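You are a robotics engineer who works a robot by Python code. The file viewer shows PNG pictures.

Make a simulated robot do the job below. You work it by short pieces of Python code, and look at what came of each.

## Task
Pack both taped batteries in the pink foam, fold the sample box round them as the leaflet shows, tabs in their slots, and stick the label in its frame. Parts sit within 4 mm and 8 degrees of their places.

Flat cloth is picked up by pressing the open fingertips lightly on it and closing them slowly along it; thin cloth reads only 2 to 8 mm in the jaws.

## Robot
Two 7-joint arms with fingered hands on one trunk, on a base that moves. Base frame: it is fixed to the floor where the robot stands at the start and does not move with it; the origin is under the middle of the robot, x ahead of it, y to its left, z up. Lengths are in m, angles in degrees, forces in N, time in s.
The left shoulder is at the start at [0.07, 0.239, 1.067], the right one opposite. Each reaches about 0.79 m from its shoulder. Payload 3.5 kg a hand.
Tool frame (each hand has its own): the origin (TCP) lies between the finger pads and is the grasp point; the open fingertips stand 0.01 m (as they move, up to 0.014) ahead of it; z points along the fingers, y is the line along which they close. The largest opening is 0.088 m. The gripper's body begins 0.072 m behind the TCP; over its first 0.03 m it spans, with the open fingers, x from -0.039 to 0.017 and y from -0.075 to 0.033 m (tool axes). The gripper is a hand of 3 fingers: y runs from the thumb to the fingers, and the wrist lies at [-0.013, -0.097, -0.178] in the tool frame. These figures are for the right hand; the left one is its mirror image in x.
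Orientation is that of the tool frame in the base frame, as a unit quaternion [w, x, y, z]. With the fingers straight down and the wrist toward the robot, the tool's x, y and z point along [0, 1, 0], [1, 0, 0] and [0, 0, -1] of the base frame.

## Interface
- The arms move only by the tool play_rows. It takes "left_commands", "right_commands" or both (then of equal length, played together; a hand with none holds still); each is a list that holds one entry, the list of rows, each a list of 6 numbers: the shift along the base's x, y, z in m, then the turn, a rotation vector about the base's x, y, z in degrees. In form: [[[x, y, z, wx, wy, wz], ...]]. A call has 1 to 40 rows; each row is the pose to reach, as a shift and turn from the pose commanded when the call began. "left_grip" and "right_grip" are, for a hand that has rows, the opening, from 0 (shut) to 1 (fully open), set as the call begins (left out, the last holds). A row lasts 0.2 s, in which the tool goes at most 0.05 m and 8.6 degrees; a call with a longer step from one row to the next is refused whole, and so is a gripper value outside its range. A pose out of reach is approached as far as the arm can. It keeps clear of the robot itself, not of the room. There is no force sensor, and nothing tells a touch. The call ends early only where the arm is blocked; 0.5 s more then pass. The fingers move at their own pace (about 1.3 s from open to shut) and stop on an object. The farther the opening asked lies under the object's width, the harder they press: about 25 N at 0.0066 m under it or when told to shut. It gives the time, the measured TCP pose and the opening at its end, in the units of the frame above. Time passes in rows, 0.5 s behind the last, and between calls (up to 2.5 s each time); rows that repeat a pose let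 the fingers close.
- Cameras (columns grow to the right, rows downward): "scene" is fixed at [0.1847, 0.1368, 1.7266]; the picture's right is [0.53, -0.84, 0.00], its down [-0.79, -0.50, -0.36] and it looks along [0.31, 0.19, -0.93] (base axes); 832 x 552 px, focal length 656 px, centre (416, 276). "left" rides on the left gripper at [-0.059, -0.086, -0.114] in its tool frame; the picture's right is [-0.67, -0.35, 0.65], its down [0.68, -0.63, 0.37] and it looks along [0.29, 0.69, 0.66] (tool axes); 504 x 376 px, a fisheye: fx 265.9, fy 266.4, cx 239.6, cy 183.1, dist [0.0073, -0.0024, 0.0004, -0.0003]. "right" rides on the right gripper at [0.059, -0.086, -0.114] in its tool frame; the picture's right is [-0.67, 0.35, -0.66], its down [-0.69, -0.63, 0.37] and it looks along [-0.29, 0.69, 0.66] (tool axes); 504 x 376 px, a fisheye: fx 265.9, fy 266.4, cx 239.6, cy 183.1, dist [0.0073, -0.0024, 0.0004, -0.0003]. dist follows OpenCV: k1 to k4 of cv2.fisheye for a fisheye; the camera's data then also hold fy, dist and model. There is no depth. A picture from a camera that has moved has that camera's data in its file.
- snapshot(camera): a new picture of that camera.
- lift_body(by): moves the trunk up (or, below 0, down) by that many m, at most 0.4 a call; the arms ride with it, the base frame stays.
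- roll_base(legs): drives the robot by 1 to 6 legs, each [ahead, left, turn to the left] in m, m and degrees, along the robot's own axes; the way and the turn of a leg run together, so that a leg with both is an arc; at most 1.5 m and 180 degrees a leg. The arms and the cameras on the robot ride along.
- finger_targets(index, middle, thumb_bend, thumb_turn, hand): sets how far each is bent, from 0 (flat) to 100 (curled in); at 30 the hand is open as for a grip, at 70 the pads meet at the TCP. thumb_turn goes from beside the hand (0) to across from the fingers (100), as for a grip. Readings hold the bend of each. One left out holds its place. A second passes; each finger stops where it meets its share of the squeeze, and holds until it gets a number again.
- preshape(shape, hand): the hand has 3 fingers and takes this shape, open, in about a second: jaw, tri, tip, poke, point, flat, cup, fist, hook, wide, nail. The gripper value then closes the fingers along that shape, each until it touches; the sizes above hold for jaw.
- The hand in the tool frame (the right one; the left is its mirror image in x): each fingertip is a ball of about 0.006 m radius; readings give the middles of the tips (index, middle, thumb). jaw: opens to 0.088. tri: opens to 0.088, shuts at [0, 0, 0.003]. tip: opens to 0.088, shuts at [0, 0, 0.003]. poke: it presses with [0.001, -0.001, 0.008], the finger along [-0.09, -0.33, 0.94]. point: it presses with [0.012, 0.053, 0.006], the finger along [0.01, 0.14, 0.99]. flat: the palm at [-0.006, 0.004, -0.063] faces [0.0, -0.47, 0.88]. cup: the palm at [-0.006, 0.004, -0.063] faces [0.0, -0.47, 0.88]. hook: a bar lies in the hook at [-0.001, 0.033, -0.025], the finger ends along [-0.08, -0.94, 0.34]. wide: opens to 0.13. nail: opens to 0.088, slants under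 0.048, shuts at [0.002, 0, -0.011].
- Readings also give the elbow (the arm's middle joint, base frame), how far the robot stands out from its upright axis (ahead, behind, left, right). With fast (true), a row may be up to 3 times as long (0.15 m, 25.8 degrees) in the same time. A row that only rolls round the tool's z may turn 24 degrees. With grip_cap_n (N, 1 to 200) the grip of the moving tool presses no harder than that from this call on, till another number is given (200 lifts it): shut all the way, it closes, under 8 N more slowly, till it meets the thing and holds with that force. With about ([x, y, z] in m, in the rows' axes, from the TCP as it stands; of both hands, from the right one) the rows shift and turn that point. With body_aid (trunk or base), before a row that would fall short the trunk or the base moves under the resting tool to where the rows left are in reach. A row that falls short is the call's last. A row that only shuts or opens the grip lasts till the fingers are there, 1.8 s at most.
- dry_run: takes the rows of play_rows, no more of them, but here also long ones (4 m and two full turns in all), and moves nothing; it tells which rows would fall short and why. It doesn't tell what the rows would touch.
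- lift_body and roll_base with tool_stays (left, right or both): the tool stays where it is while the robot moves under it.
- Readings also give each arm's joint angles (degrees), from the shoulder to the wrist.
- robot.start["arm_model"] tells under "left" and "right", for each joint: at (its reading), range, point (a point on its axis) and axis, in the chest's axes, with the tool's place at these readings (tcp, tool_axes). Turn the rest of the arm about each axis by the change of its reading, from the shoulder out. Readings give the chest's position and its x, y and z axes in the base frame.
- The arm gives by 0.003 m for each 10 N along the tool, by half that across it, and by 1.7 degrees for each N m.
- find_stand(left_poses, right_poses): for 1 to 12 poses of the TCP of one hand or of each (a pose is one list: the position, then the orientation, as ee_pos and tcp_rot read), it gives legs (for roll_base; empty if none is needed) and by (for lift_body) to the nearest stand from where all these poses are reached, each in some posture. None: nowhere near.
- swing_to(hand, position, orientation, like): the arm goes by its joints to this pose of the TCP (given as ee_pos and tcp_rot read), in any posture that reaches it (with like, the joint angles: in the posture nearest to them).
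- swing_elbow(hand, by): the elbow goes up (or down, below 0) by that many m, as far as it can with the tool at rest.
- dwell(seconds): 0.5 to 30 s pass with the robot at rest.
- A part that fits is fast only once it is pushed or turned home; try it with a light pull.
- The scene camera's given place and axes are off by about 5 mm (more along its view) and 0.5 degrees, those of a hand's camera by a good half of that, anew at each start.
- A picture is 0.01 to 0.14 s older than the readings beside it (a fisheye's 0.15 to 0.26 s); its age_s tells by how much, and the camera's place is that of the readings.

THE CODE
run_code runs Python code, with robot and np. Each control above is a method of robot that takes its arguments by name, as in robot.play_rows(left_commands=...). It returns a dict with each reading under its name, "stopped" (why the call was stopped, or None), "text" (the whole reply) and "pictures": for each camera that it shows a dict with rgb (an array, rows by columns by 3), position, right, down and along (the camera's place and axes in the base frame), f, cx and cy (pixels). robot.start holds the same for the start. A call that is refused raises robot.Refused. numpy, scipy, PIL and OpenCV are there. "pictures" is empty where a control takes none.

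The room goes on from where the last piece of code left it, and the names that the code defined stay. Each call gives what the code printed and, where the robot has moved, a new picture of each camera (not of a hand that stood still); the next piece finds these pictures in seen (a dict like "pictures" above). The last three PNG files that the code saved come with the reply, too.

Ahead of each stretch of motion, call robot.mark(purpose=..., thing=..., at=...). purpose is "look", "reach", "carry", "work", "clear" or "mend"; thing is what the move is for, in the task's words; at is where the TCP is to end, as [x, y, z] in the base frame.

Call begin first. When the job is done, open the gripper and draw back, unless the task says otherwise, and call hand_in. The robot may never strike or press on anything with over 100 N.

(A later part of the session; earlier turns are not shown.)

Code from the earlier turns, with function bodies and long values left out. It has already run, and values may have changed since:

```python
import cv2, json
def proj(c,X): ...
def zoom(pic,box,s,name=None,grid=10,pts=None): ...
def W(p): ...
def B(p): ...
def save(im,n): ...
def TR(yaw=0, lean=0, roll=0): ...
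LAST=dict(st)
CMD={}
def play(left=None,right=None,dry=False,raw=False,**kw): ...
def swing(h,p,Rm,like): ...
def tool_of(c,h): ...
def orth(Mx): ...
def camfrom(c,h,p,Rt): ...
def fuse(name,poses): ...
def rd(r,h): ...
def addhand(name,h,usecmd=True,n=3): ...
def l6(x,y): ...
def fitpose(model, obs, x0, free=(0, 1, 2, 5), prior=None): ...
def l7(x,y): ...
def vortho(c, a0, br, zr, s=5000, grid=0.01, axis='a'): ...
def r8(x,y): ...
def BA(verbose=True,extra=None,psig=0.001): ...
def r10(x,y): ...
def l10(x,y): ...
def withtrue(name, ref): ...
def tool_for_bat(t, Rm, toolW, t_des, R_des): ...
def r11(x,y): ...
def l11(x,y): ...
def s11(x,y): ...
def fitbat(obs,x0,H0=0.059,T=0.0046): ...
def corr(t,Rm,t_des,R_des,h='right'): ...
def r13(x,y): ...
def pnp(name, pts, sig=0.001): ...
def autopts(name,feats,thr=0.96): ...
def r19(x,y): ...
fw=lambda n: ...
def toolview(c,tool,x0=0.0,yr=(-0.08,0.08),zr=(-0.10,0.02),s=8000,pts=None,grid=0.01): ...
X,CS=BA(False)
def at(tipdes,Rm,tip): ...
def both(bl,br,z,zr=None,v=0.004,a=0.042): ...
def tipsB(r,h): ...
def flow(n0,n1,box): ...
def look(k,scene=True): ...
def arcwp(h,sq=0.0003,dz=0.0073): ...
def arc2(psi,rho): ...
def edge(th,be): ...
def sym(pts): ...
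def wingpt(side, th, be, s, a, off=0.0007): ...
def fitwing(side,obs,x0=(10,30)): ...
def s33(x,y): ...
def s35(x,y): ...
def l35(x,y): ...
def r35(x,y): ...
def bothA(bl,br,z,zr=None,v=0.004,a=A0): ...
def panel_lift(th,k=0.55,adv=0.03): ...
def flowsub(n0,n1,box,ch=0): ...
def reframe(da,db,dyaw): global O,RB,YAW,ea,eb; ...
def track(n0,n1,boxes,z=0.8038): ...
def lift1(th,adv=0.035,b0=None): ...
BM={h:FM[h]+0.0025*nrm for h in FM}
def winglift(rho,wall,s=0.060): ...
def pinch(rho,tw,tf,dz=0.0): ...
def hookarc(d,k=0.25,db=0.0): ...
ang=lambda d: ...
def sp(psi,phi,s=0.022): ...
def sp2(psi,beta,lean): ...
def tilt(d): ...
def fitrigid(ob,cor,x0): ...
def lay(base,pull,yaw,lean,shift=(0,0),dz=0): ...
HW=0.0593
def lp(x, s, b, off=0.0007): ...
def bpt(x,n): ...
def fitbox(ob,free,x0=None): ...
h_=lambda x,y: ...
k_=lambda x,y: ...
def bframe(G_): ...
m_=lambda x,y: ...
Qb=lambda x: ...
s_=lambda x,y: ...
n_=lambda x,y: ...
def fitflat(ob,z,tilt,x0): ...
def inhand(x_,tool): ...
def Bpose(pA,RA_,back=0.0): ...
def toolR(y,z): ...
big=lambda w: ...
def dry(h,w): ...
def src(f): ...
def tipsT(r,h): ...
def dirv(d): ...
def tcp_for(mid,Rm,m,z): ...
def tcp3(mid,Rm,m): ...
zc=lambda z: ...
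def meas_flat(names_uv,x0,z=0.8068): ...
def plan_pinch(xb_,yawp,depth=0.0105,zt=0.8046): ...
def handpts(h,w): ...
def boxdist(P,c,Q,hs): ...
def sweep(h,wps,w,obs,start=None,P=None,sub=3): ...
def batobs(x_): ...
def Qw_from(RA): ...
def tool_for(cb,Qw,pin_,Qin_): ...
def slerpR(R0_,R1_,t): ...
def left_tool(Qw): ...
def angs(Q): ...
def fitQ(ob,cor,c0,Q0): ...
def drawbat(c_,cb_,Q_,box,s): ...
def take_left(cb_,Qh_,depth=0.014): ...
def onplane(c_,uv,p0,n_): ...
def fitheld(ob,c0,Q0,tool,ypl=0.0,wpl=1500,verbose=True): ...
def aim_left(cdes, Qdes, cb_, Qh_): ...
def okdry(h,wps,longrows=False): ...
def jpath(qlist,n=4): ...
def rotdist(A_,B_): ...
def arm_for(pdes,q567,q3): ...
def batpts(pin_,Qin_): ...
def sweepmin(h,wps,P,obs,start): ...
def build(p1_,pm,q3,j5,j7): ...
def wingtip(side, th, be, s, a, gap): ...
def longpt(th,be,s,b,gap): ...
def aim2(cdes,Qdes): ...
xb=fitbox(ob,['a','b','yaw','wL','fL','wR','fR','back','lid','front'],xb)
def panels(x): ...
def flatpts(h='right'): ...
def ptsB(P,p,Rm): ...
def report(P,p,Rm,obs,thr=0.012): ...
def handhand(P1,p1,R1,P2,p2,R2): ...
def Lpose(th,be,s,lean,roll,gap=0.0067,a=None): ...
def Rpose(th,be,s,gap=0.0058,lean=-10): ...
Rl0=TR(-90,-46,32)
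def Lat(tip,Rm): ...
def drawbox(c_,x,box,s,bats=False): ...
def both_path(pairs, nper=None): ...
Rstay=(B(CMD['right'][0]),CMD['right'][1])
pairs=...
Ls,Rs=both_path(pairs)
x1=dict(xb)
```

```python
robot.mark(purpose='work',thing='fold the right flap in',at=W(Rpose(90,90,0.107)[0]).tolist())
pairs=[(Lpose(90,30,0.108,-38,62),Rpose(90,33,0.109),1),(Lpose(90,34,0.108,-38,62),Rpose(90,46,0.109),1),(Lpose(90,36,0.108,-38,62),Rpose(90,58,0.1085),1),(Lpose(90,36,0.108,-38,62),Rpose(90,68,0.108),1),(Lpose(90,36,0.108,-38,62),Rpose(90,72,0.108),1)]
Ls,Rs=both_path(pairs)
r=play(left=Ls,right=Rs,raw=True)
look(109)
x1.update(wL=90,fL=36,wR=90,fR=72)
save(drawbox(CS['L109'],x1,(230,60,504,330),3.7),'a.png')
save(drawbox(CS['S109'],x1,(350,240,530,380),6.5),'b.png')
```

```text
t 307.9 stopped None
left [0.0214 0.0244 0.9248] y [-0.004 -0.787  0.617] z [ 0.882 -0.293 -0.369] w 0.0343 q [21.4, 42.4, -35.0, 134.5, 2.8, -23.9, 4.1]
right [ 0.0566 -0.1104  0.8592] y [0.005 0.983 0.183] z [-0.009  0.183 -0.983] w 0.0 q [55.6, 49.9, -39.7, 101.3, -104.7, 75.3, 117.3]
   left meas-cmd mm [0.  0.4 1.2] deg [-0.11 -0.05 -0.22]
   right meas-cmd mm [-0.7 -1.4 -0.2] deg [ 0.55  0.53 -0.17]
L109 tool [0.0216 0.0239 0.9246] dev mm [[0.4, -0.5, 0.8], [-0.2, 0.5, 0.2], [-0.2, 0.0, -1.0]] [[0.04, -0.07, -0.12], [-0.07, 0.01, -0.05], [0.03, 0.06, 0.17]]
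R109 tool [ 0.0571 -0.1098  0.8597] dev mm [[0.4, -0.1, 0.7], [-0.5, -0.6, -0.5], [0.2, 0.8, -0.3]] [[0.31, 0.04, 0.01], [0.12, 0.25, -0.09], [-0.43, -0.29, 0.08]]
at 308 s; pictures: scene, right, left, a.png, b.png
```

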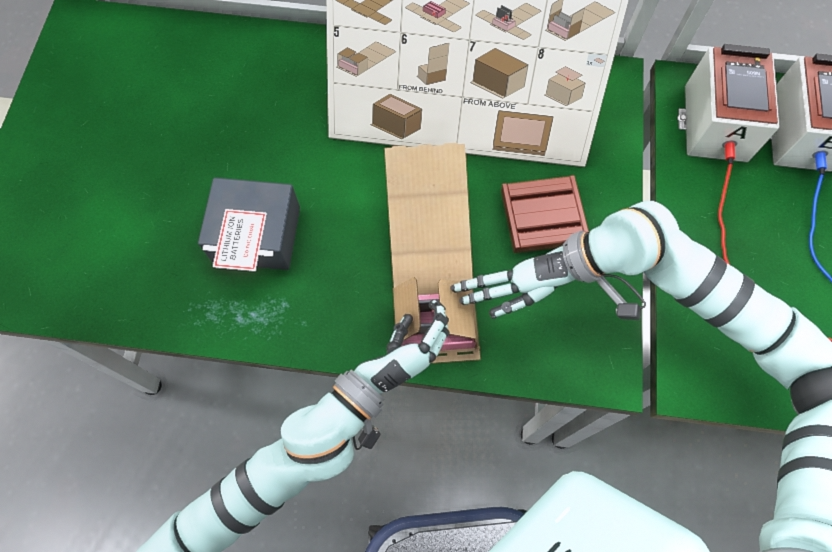

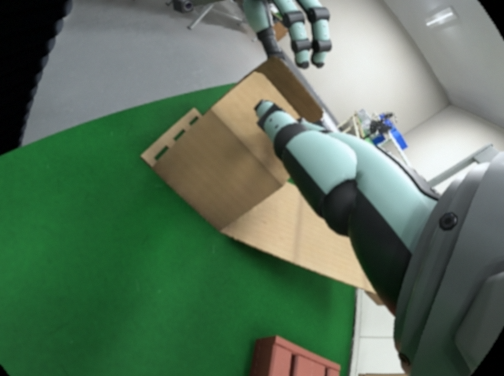

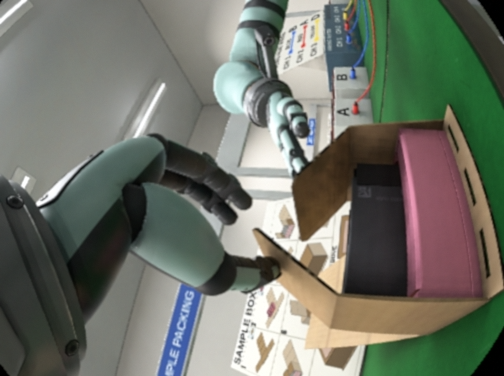

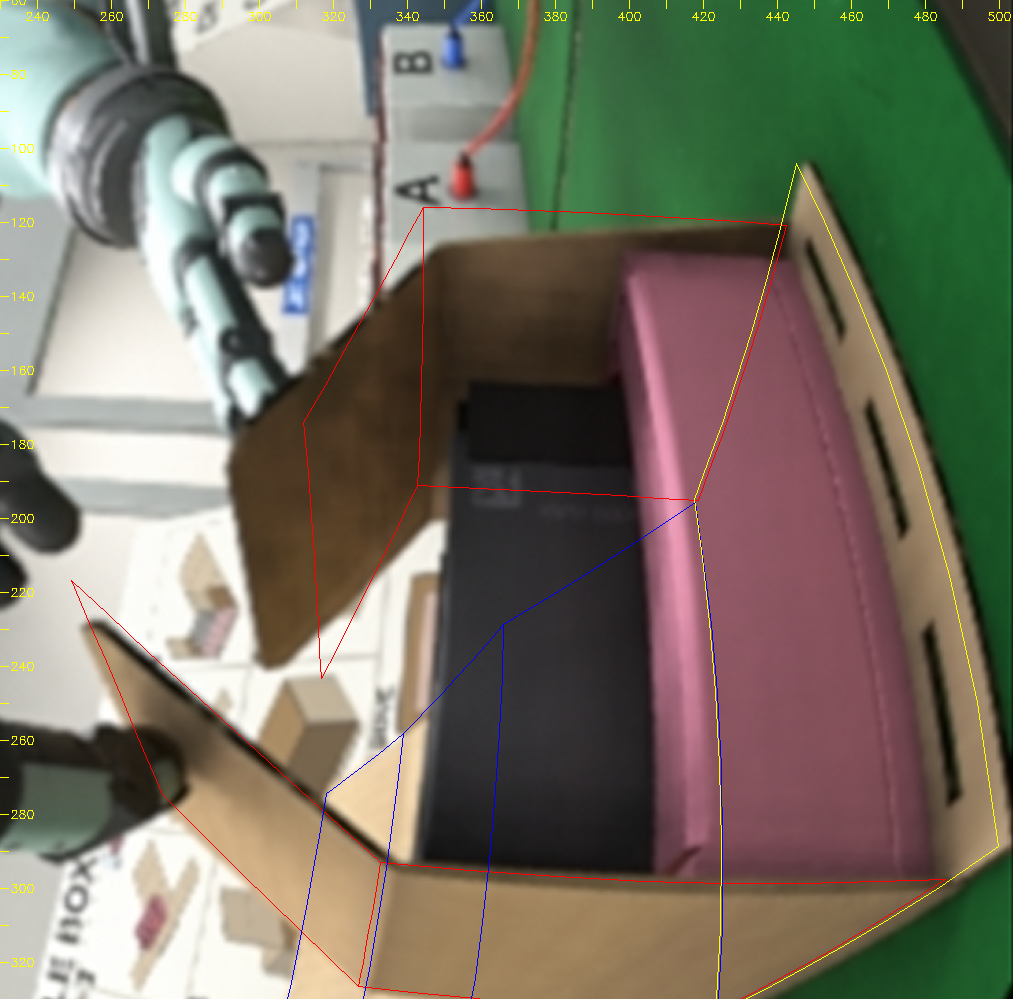

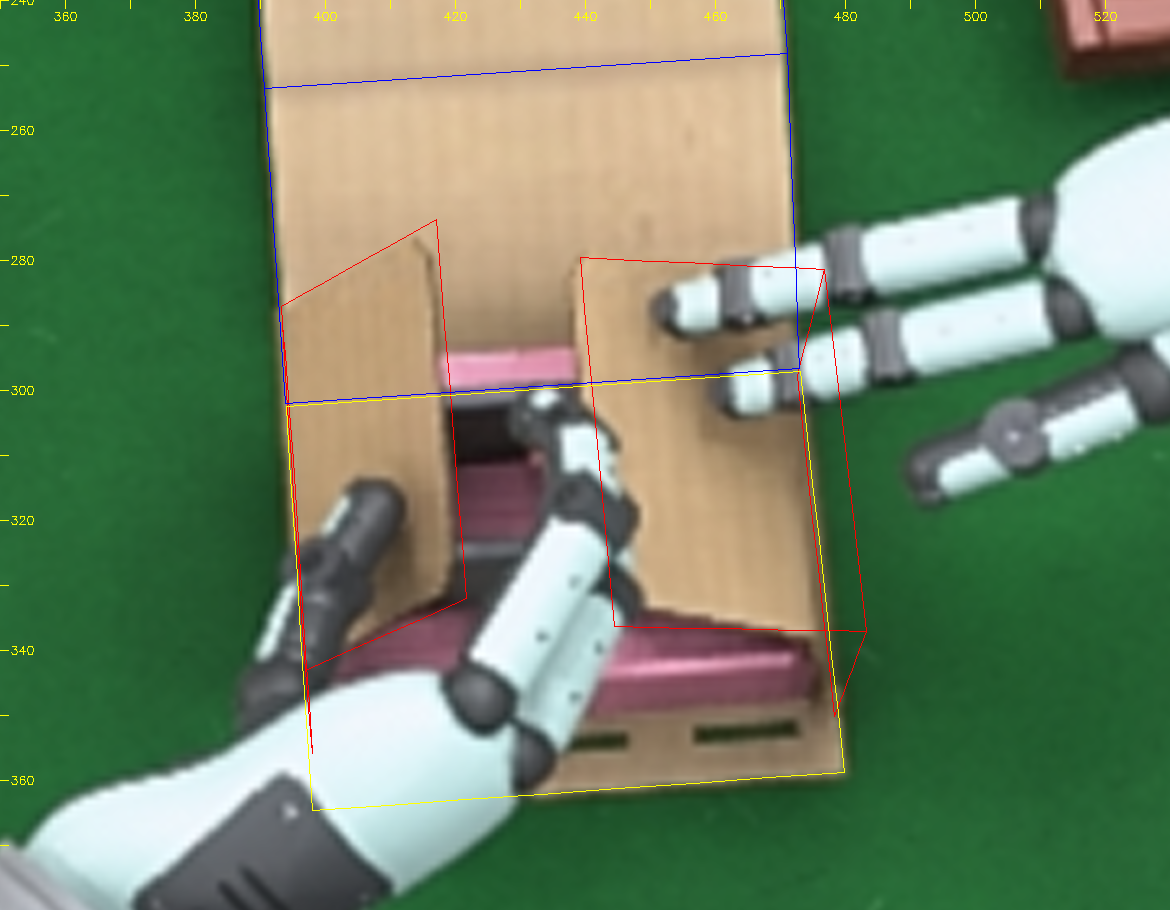

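```python
cL=CS['L109'];cS=CS['S109']
ob=[(cL,'RcF',(347.5,125.5)),(cL,'Re1F',(296,179)),(cL,'Re2F',(291.5,187)),(cL,'Re2B',(299,239)),(cL,'RcB',(346,201)),(cL,'lipR',(448,103.5)),(cL,'LcF',(337,294)),(cL,'Le1F',(258,228)),(cL,'LcB',(331,326)),(cL,'sL',(484.5,253)),(cL,'sM',(469.5,187)),(cL,'sR',(453,138))]
x2=fitbox([(c_,n,np.array(uv,float)) for c_,n,uv in ob],['a','b','z','wL','fL','wR','fR'],x1)
T=tipsB(LAST,'right'); print(np.round(T,4))
def wingcoord(side,th,be,p,x=None):
    p0=wingpt(side,th,be,0.0705+1e-9,p[0],0); p1=wingpt(side,th,be,0.1267,p[0],0); d=(p1-p0)/np.linalg.norm(p1-p0); v=p-p0
    return v@d,np.linalg.norm(v-(v@d)*d)
print(wingcoord(-1,x2['wR'],x2['fR'],T[1]), wingcoord(1,x2['wL'],x2['fL'],tipsB(LAST,'left')[2]))
save(vortho(cL,0.003,(-0.08,0.08),(0.795,0.93),s=7000),'a.png')
```

```text
{'a': -0.0005, 'b': 0.0001, 'z': 0.8012, 'yaw': 0.0, 'pitch': 0.0, 'roll': 0.0, 'wL': 89.3, 'fL': 34.7, 'wR': 98.7, 'fR': 45.7, 'back': 34.5, 'lid': -16.9, 'front': 5.2} rms 1.19 max 4.7
[[ 0.0468 -0.0361  0.8936]
 [ 0.0663 -0.0256  0.8933]
 [ 0.0231 -0.0713  0.9078]]
(np.float64(0.029954911706802485), np.float64(0.003811837290215898)) (np.float64(0.038743203402633), np.float64(0.006510079626156551))
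at 308 s; pictures: a.png
```

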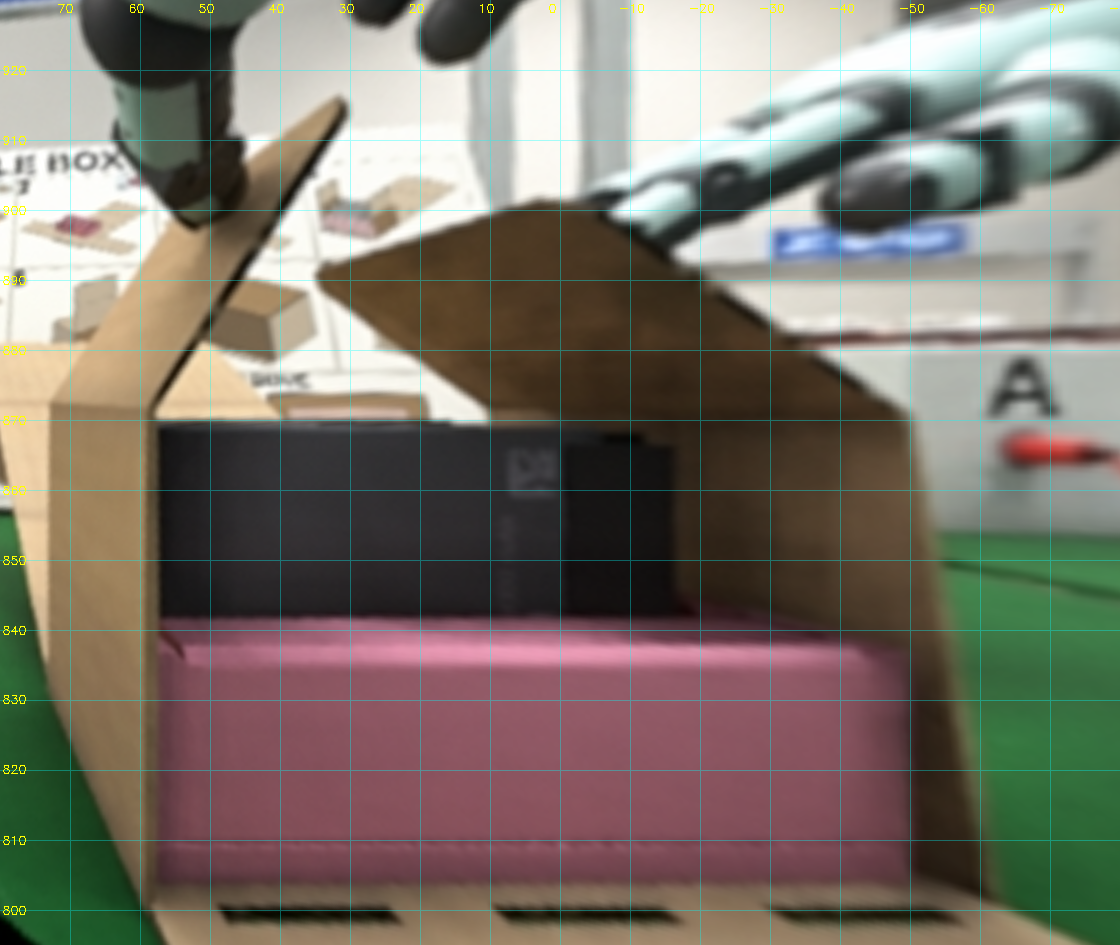

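```python
Lstay=(B(CMD['left'][0]),CMD['left'][1])
print(B(CMD['right'][0]),Rpose(98.7,45.7,0.1005,0.0038)[0])
wr=[Rpose(97.3,57,0.1008,0.0042)+(0.005,),Rpose(95.7,71,0.101,0.0045)+(0.005,),Rpose(94.2,85,0.1012,0.005)+(0.003,)]
r=play(right=wr)
look(110)
print(np.round(tipsB(r,'right'),4))
save(vortho(CS['L110'],0.003,(-0.08,0.08),(0.795,0.93),s=7000),'a.png')
x1.update(wL=89.5,fL=35,wR=94.2,fR=85)
save(drawbox(CS['S110'],x1,(350,240,530,380),6.5),'b.png')
```

```text
[ 0.0573 -0.109   0.8594] [ 0.0573 -0.11    0.862 ]
t 309.3 stopped None
left [0.0215 0.0245 0.9247] y [-0.004 -0.787  0.617] z [ 0.882 -0.293 -0.369] w 0.0343 q [21.4, 42.4, -35.0, 134.5, 2.8, -23.9, 4.1]
right [ 0.0569 -0.108   0.8471] y [0.004 0.983 0.183] z [-0.007  0.183 -0.983] w 0.0 q [54.8, 49.0, -40.5, 100.7, -105.2, 74.3, 116.9]
   right meas-cmd mm [-0.4 -0.9 -0.4] deg [ 0.52  0.43 -0.18]
L110 tool [0.0217 0.024  0.9246] dev mm [[0.5, -0.5, 0.8], [-0.2, 0.5, 0.1], [-0.3, -0.0, -0.9]] [[0.03, -0.07, -0.12], [-0.07, 0.01, -0.05], [0.04, 0.06, 0.17]]
R110 tool [ 0.0571 -0.1078  0.8469] dev mm [[0.0, -0.6, -0.9], [-0.2, -0.2, 0.2], [0.2, 0.7, 0.7]] [[0.24, 0.14, 0.04], [0.14, 0.14, -0.11], [-0.38, -0.28, 0.07]]
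[[ 0.047  -0.0337  0.8814]
 [ 0.0663 -0.024   0.8804]
 [ 0.0233 -0.0688  0.8956]]
at 309 s; pictures: scene, right, a.png, b.png
```

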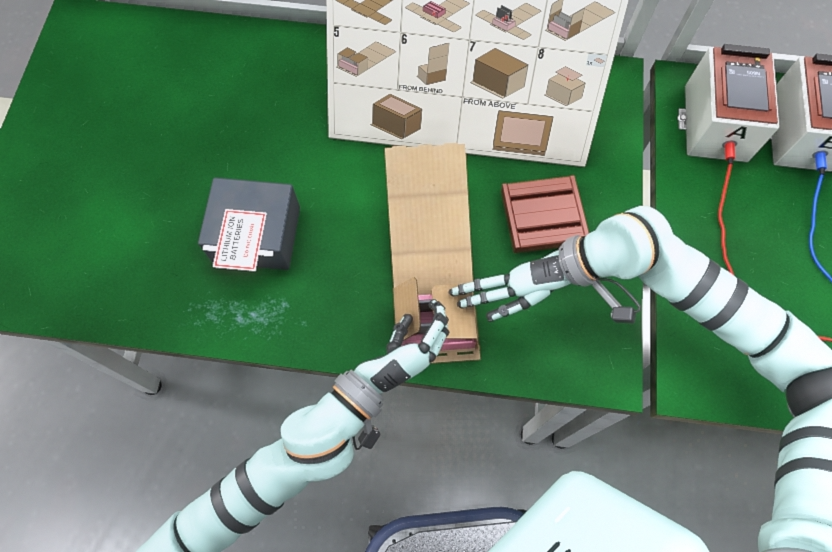

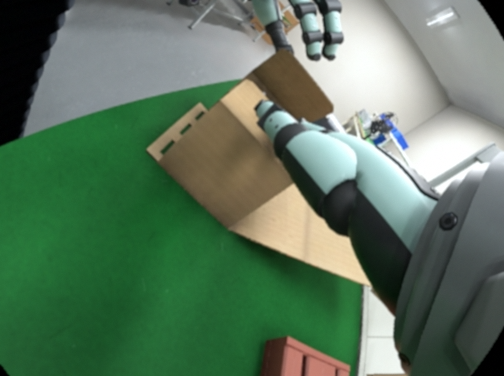

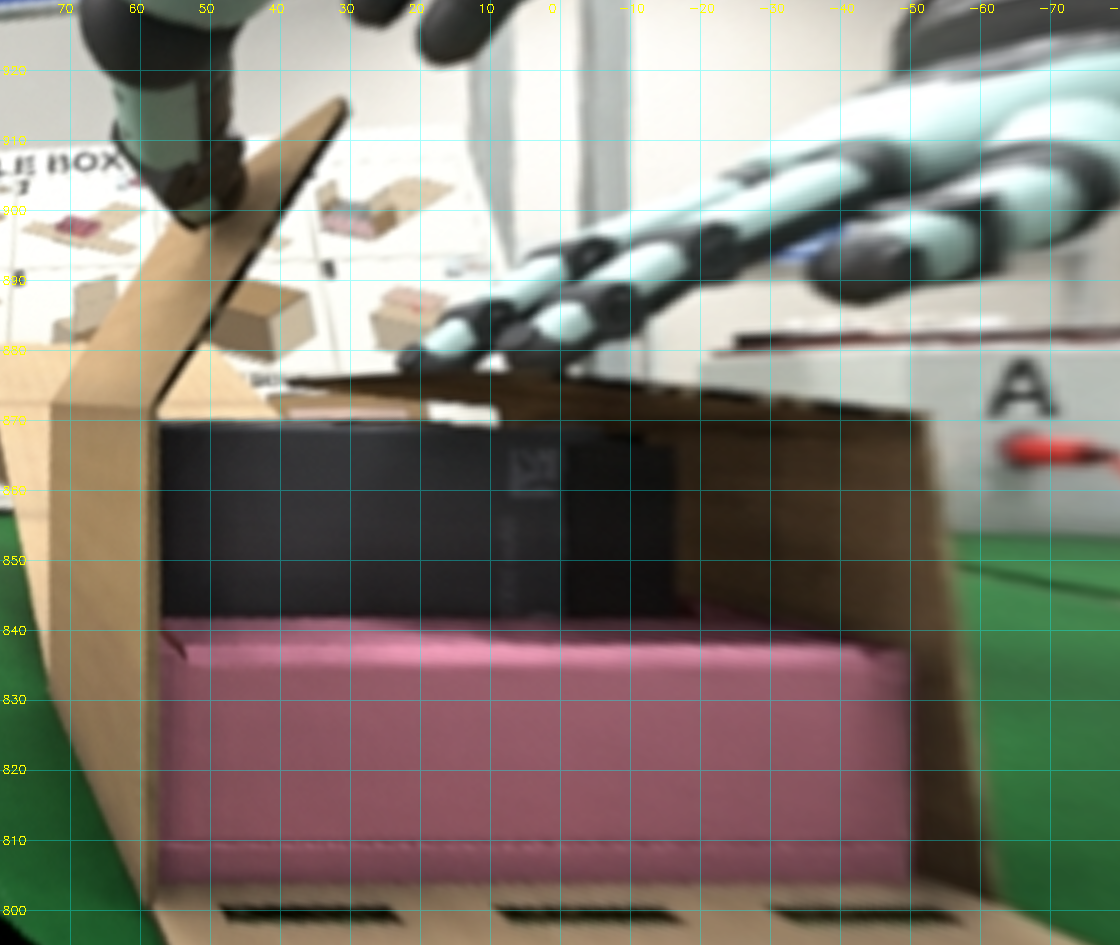

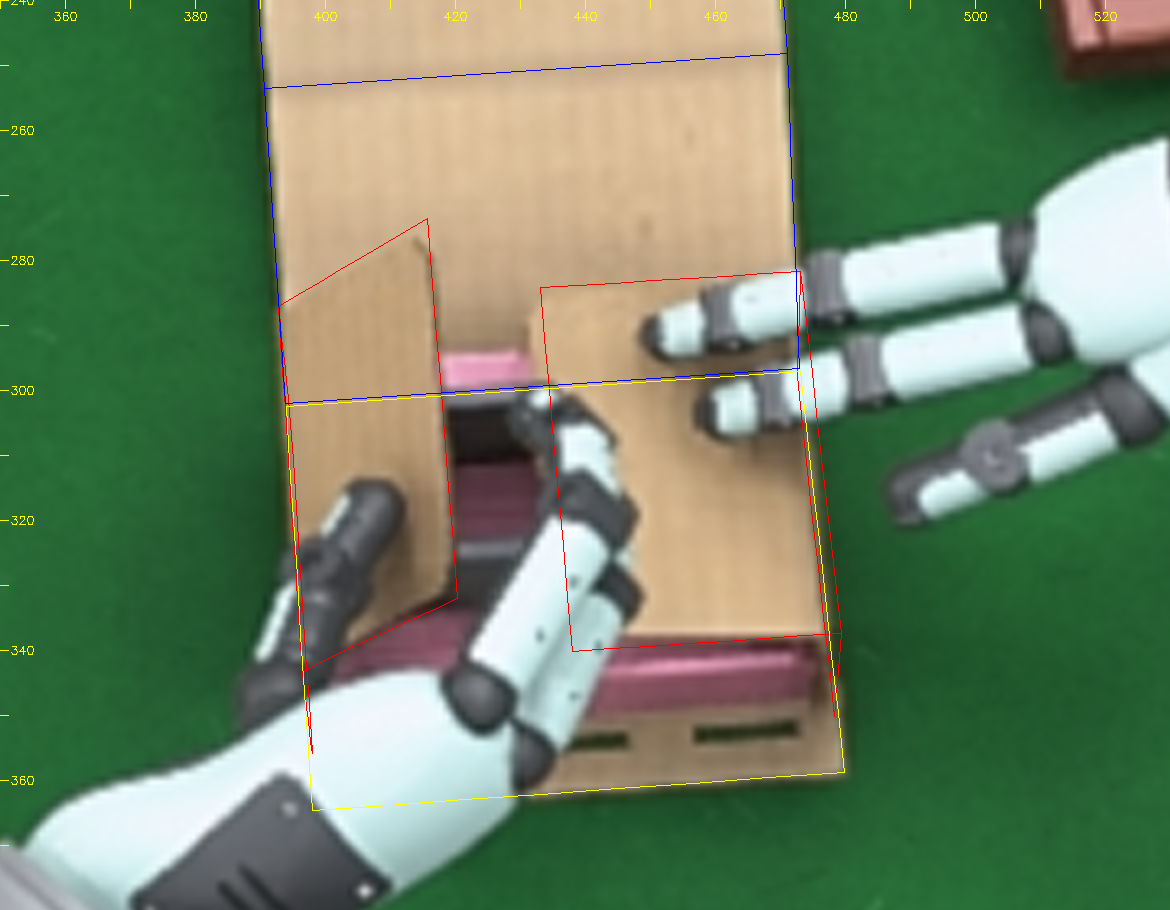

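```python
robot.mark(purpose='work',thing='fold the left flap in',at=W(Lpose(90,90,0.1075,-5.5,65)[0]).tolist())
pr_=B(CMD['right'][0]); Rr_=CMD['right'][1]
pairs=[(Lpose(92,39,0.109,-35,63),(pr_+np.array([0,-0.002,-0.001]),Rr_),1),(Lpose(93.5,48,0.1085,-29,64),(pr_+np.array([0,-0.003,-0.0015]),Rr_),1),(Lpose(94,56,0.108,-24,65),(pr_+np.array([0,-0.003,-0.0015]),Rr_),1),(Lpose(94,60,0.108,-22,65),(pr_+np.array([0,-0.003,-0.0015]),Rr_),1)]
Ls,Rs=both_path(pairs)
r=play(left=Ls,right=Rs,raw=True)
look(111)
print(np.round(tipsB(r,'left'),4))
save(vortho(CS['L111'],0.003,(-0.08,0.08),(0.795,0.93),s=7000),'a.png')
x1.update(wL=94,fL=60,wR=94,fR=85)
save(drawbox(CS['S111'],x1,(350,240,530,380),6.5),'b.png')
```

```text
t 310.5 stopped None
left [0.0209 0.0007 0.9062] y [-0.002 -0.928  0.372] z [ 0.908 -0.158 -0.388] w 0.0343 q [29.8, 41.4, -44.4, 135.6, 5.6, -42.6, -0.5]
right [ 0.0572 -0.1107  0.8449] y [0.004 0.983 0.183] z [-0.007  0.183 -0.983] w 0.0 q [54.6, 49.3, -40.3, 100.6, -105.0, 74.3, 116.4]
   left meas-cmd mm [-0.4 -0.5  0.2] deg [ 0.16 -0.28 -0.04]
   right meas-cmd mm [-0.1 -0.6 -1.1] deg [ 0.52  0.43 -0.18]
L111 tool [0.0211 0.0009 0.9067] dev mm [[-0.0, -0.1, 1.2], [-0.2, -0.2, -0.5], [0.2, 0.3, -0.7]] [[0.06, -0.2, -0.04], [0.05, -0.04, 0.0], [-0.11, 0.24, 0.04]]
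R111 tool [ 0.0574 -0.1106  0.8454] dev mm [[0.3, -0.5, -0.1], [-0.2, -0.0, -0.5], [-0.1, 0.6, 0.6]] [[0.22, 0.07, 0.04], [0.15, 0.18, -0.11], [-0.37, -0.25, 0.07]]
[[ 0.0213 -0.0228  0.9096]
 [ 0.0272 -0.0179  0.9218]
 [ 0.0225  0.0229  0.8967]]
at 310 s; pictures: scene, left, a.png, b.png
```

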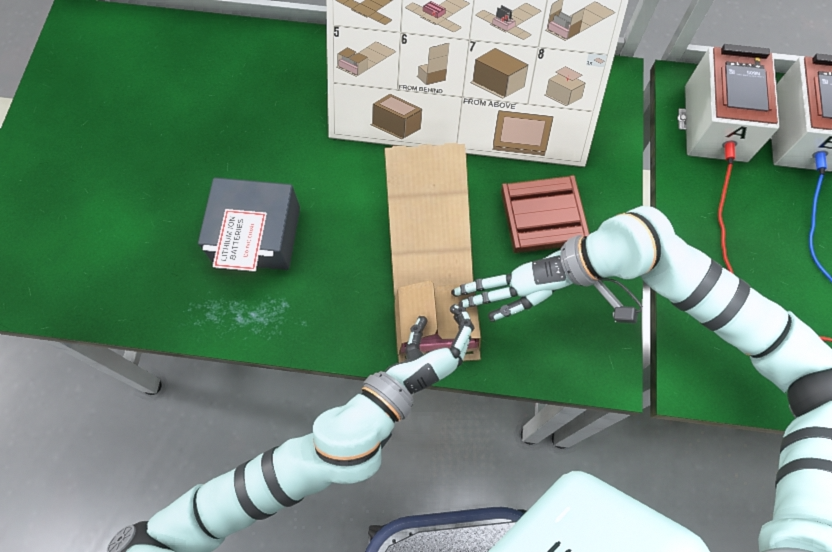

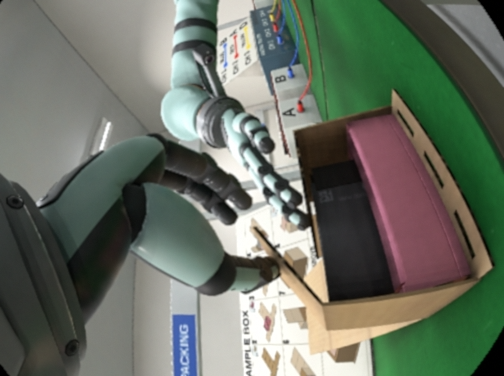

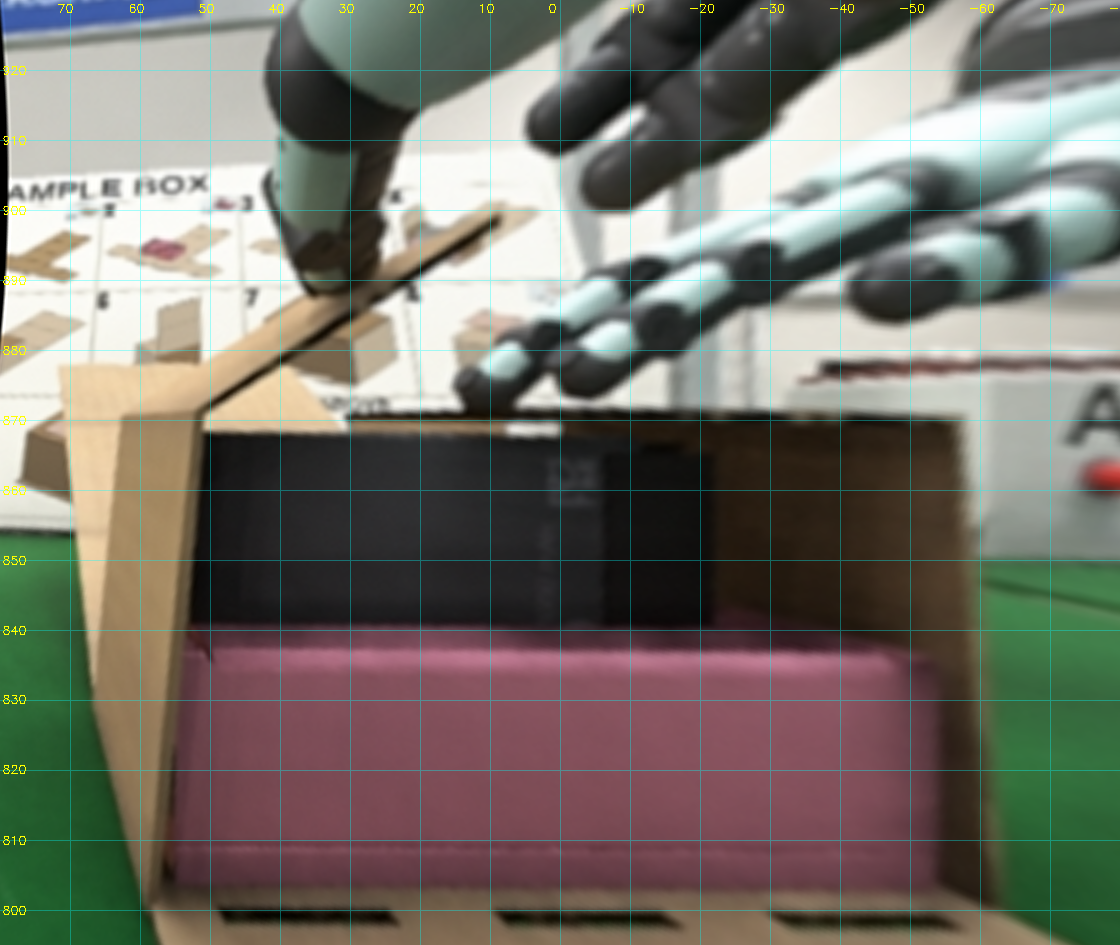

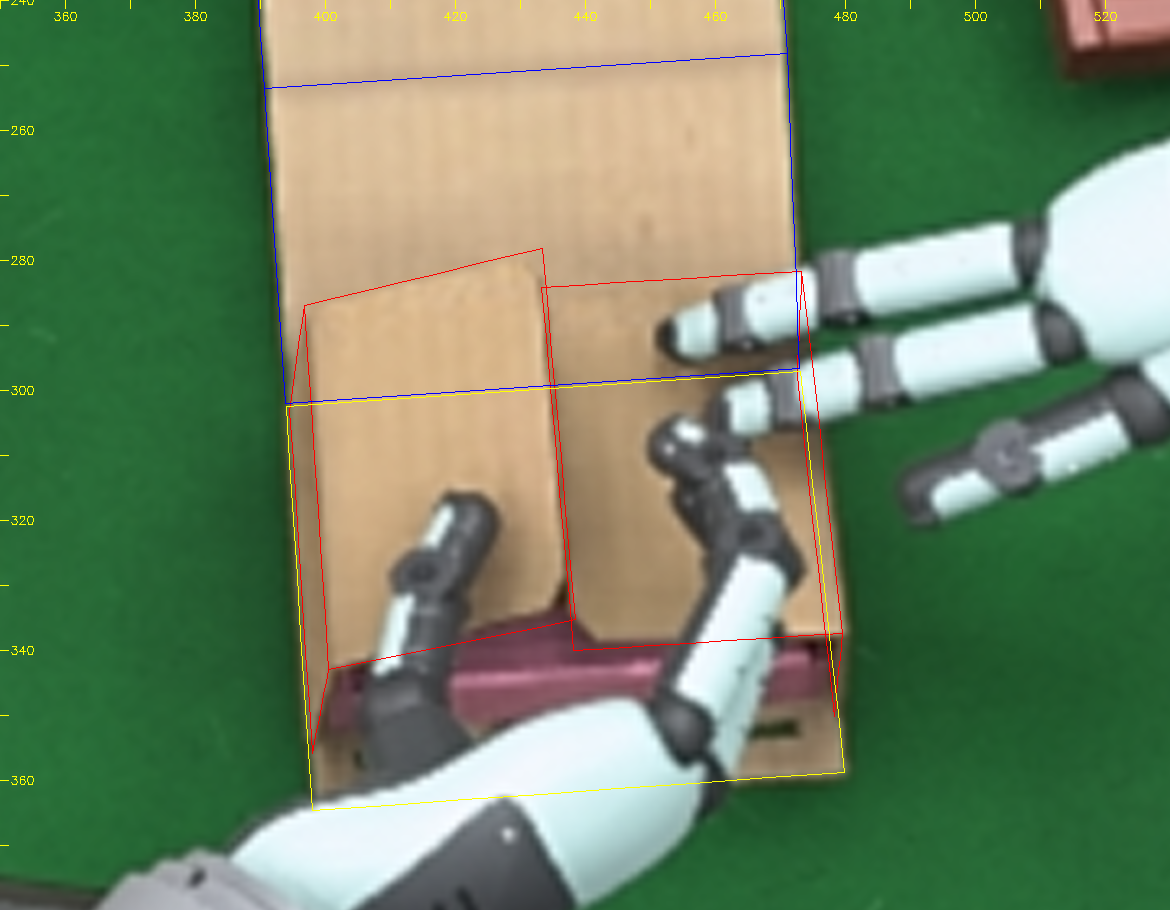

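```python
TH=np.array([0,-0.0240,0.0022])
pr_=B(CMD['right'][0])
pairs=[(Lat((0.0235,0.0225,0.8905),TR(-90,-17,65)),(pr_+np.array([0,-0.0025,0]),Rr_),1),(Lat((0.0235,0.0232,0.8855),TR(-90,-12,65)),(pr_+np.array([0,-0.005,0]),Rr_),1),
(Lat((0.0235,0.0238,0.8815),TR(-90,-8,65)),(pr_+np.array([0,-0.0055,0]),Rr_),1),(Lat((0.0235,0.0240,0.8795),TR(-90,-6,65)),(pr_+np.array([0,-0.0055,0]),Rr_),1)]
Ls,Rs=both_path(pairs)
r=play(left=Ls,right=Rs,raw=True)
look(112)
print(np.round(tipsB(r,'left'),4))
save(vortho(CS['L112'],0.002,(-0.08,0.08),(0.795,0.93),s=7000),'a.png')
x1.update(wL=90,fL=90,wR=90,fR=90)
save(drawbox(CS['S112'],x1,(350,240,530,380),6.5),'b.png')
```

```text
t 311.7 stopped None
left [ 0.0209 -0.0002  0.8851] y [ 0.003 -0.995  0.102] z [ 0.906 -0.041 -0.42 ] w 0.0332 q [38.0, 42.7, -51.2, 135.9, 15.0, -58.9, -4.6]
right [ 0.0587 -0.1162  0.8448] y [0.002 0.983 0.183] z [-0.007  0.183 -0.983] w 0.0 q [54.2, 50.0, -40.0, 100.6, -104.3, 74.5, 115.4]
   left meas-cmd mm [-0.7 -0.5  2.2] deg [ 0.12 -0.    0.16]
   right meas-cmd mm [ 1.4 -0.7 -1.2] deg [ 0.52  0.41 -0.03]
L112 tool [0.0217 0.0001 0.8851] dev mm [[1.0, 0.2, 2.2], [-0.8, -0.3, 0.0], [-0.2, 0.1, -2.2]] [[0.12, -0.16, -0.06], [0.0, 0.08, 0.11], [-0.12, 0.08, -0.05]]
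R112 tool [ 0.058  -0.1159  0.8457] dev mm [[0.1, -0.1, 0.7], [0.6, -0.3, -0.9], [-0.7, 0.4, 0.3]] [[0.2, 0.11, 0.03], [0.16, 0.15, -0.03], [-0.36, -0.26, 0.0]]
[[ 0.0213 -0.0238  0.8819]
 [ 0.0273 -0.0223  0.8949]
 [ 0.0237  0.0241  0.8809]]
at 312 s; pictures: scene, right, left, a.png, b.png
```

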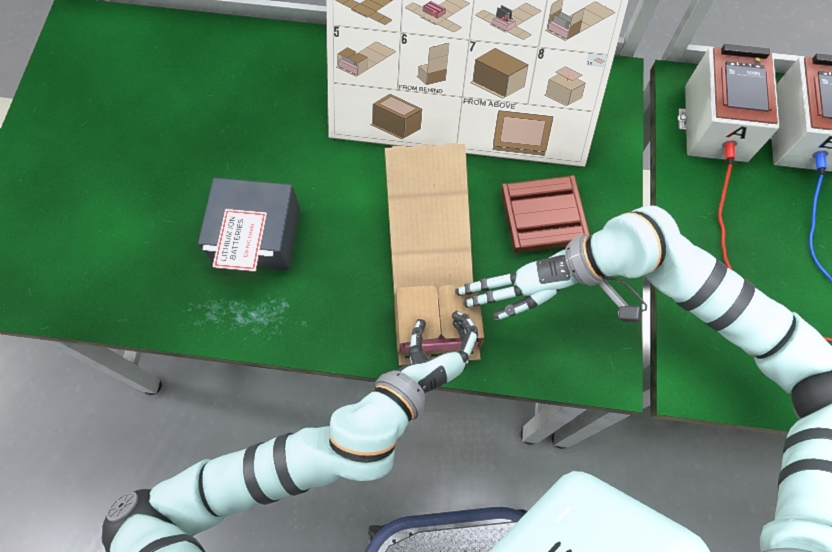

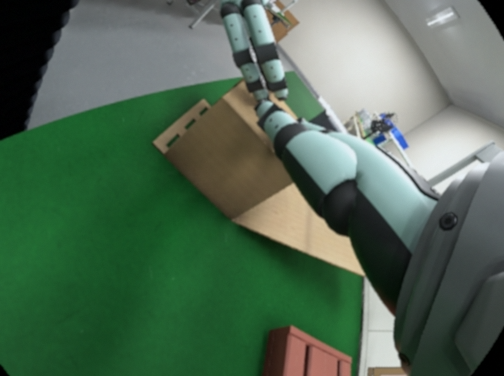

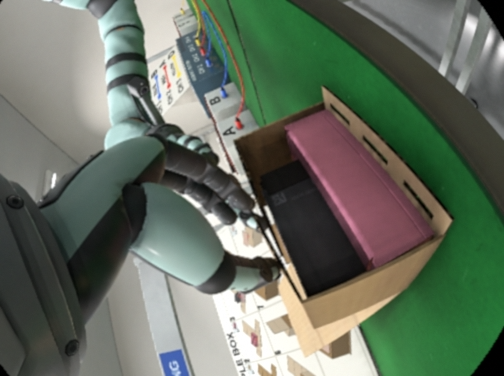

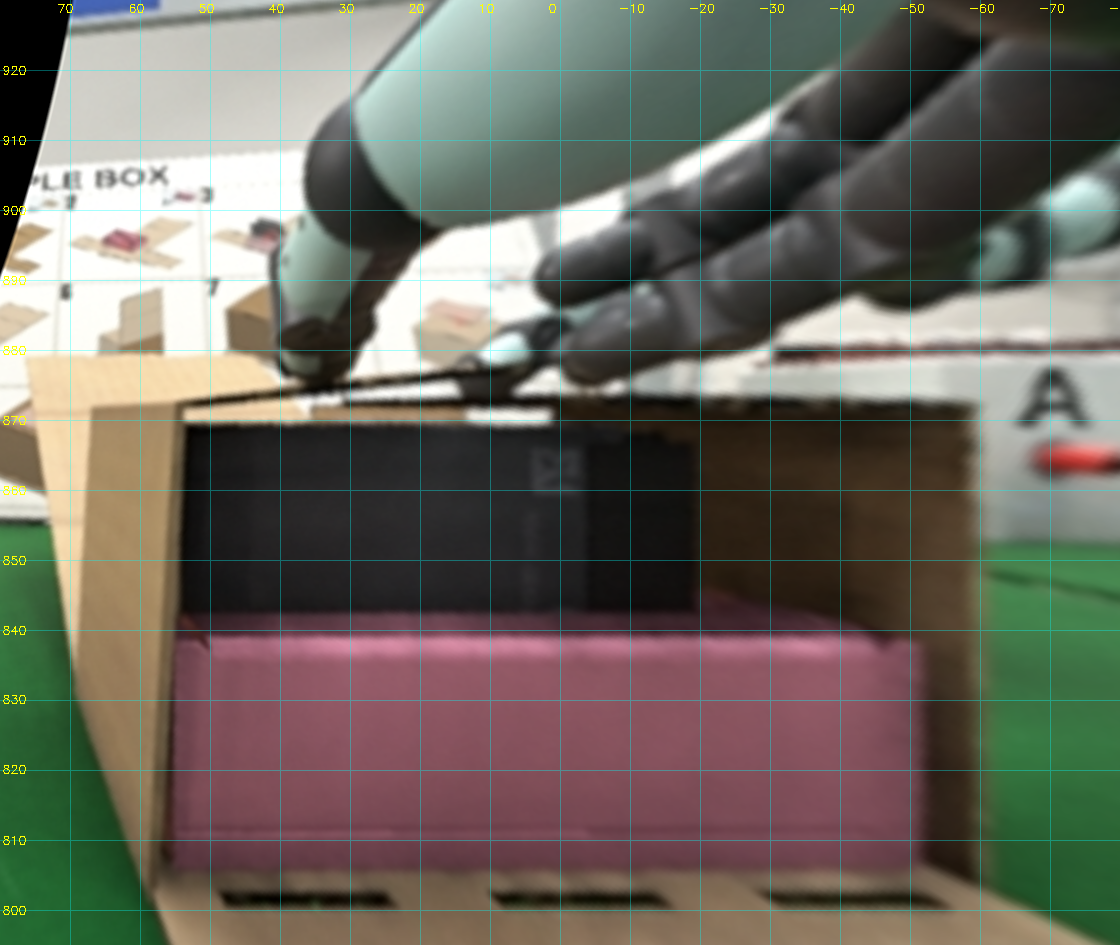

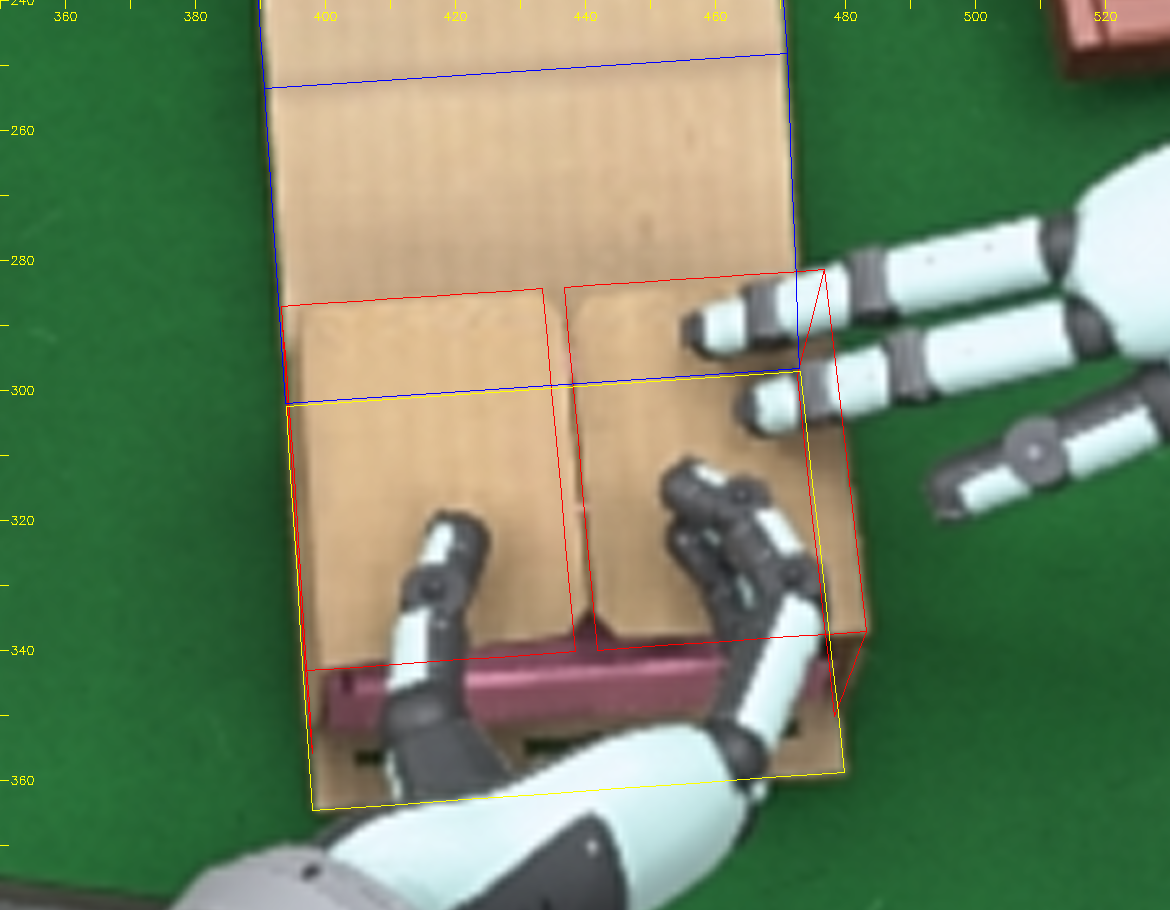

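```python
pl_=B(CMD['left'][0])
r=play(left=[(pl_+np.array([0,0.0035,-0.0008]),None,0.002),(pl_+np.array([0,0.0035,-0.003]),TR(-90,-5.3,65),0.0015)])
look(113)
print(np.round(tipsB(r,'left'),4))
save(vortho(CS['L113'],0.002,(-0.08,0.08),(0.795,0.93),s=7000),'a.png')
save(drawbox(CS['S113'],x1,(350,240,530,380),6.5),'b.png')
```

```text
t 312.7 stopped None
left [0.0212 0.0041 0.8799] y [ 0.002 -0.996  0.092] z [ 0.907 -0.037 -0.42 ] w 0.0356 q [37.6, 43.5, -51.2, 135.8, 14.8, -58.2, -4.9]
right [ 0.0588 -0.1162  0.8445] y [0.002 0.984 0.179] z [-0.008  0.179 -0.984] w 0.0 q [54.2, 50.0, -40.0, 100.6, -104.4, 74.6, 115.5]
   left meas-cmd mm [-0.3  0.4 -0. ] deg [ 0.01 -0.03  0.11]
L113 tool [0.0217 0.0039 0.8808] dev mm [[0.8, -0.1, 1.7], [-0.5, 0.2, -0.9], [-0.2, -0.1, -0.8]] [[-0.04, -0.05, -0.09], [0.02, 0.01, 0.1], [0.01, 0.04, -0.01]]
R113 tool [ 0.0581 -0.1159  0.8456] dev mm [[0.2, -0.1, 0.6], [0.6, -0.3, -1.1], [-0.8, 0.4, 0.5]] [[0.23, 0.11, 0.01], [0.04, 0.19, -0.02], [-0.27, -0.3, 0.01]]
[[ 0.0216 -0.0194  0.8765]
 [ 0.0276 -0.0181  0.8895]
 [ 0.0225  0.0277  0.8768]]
at 313 s; pictures: scene, left, a.png, b.png
```

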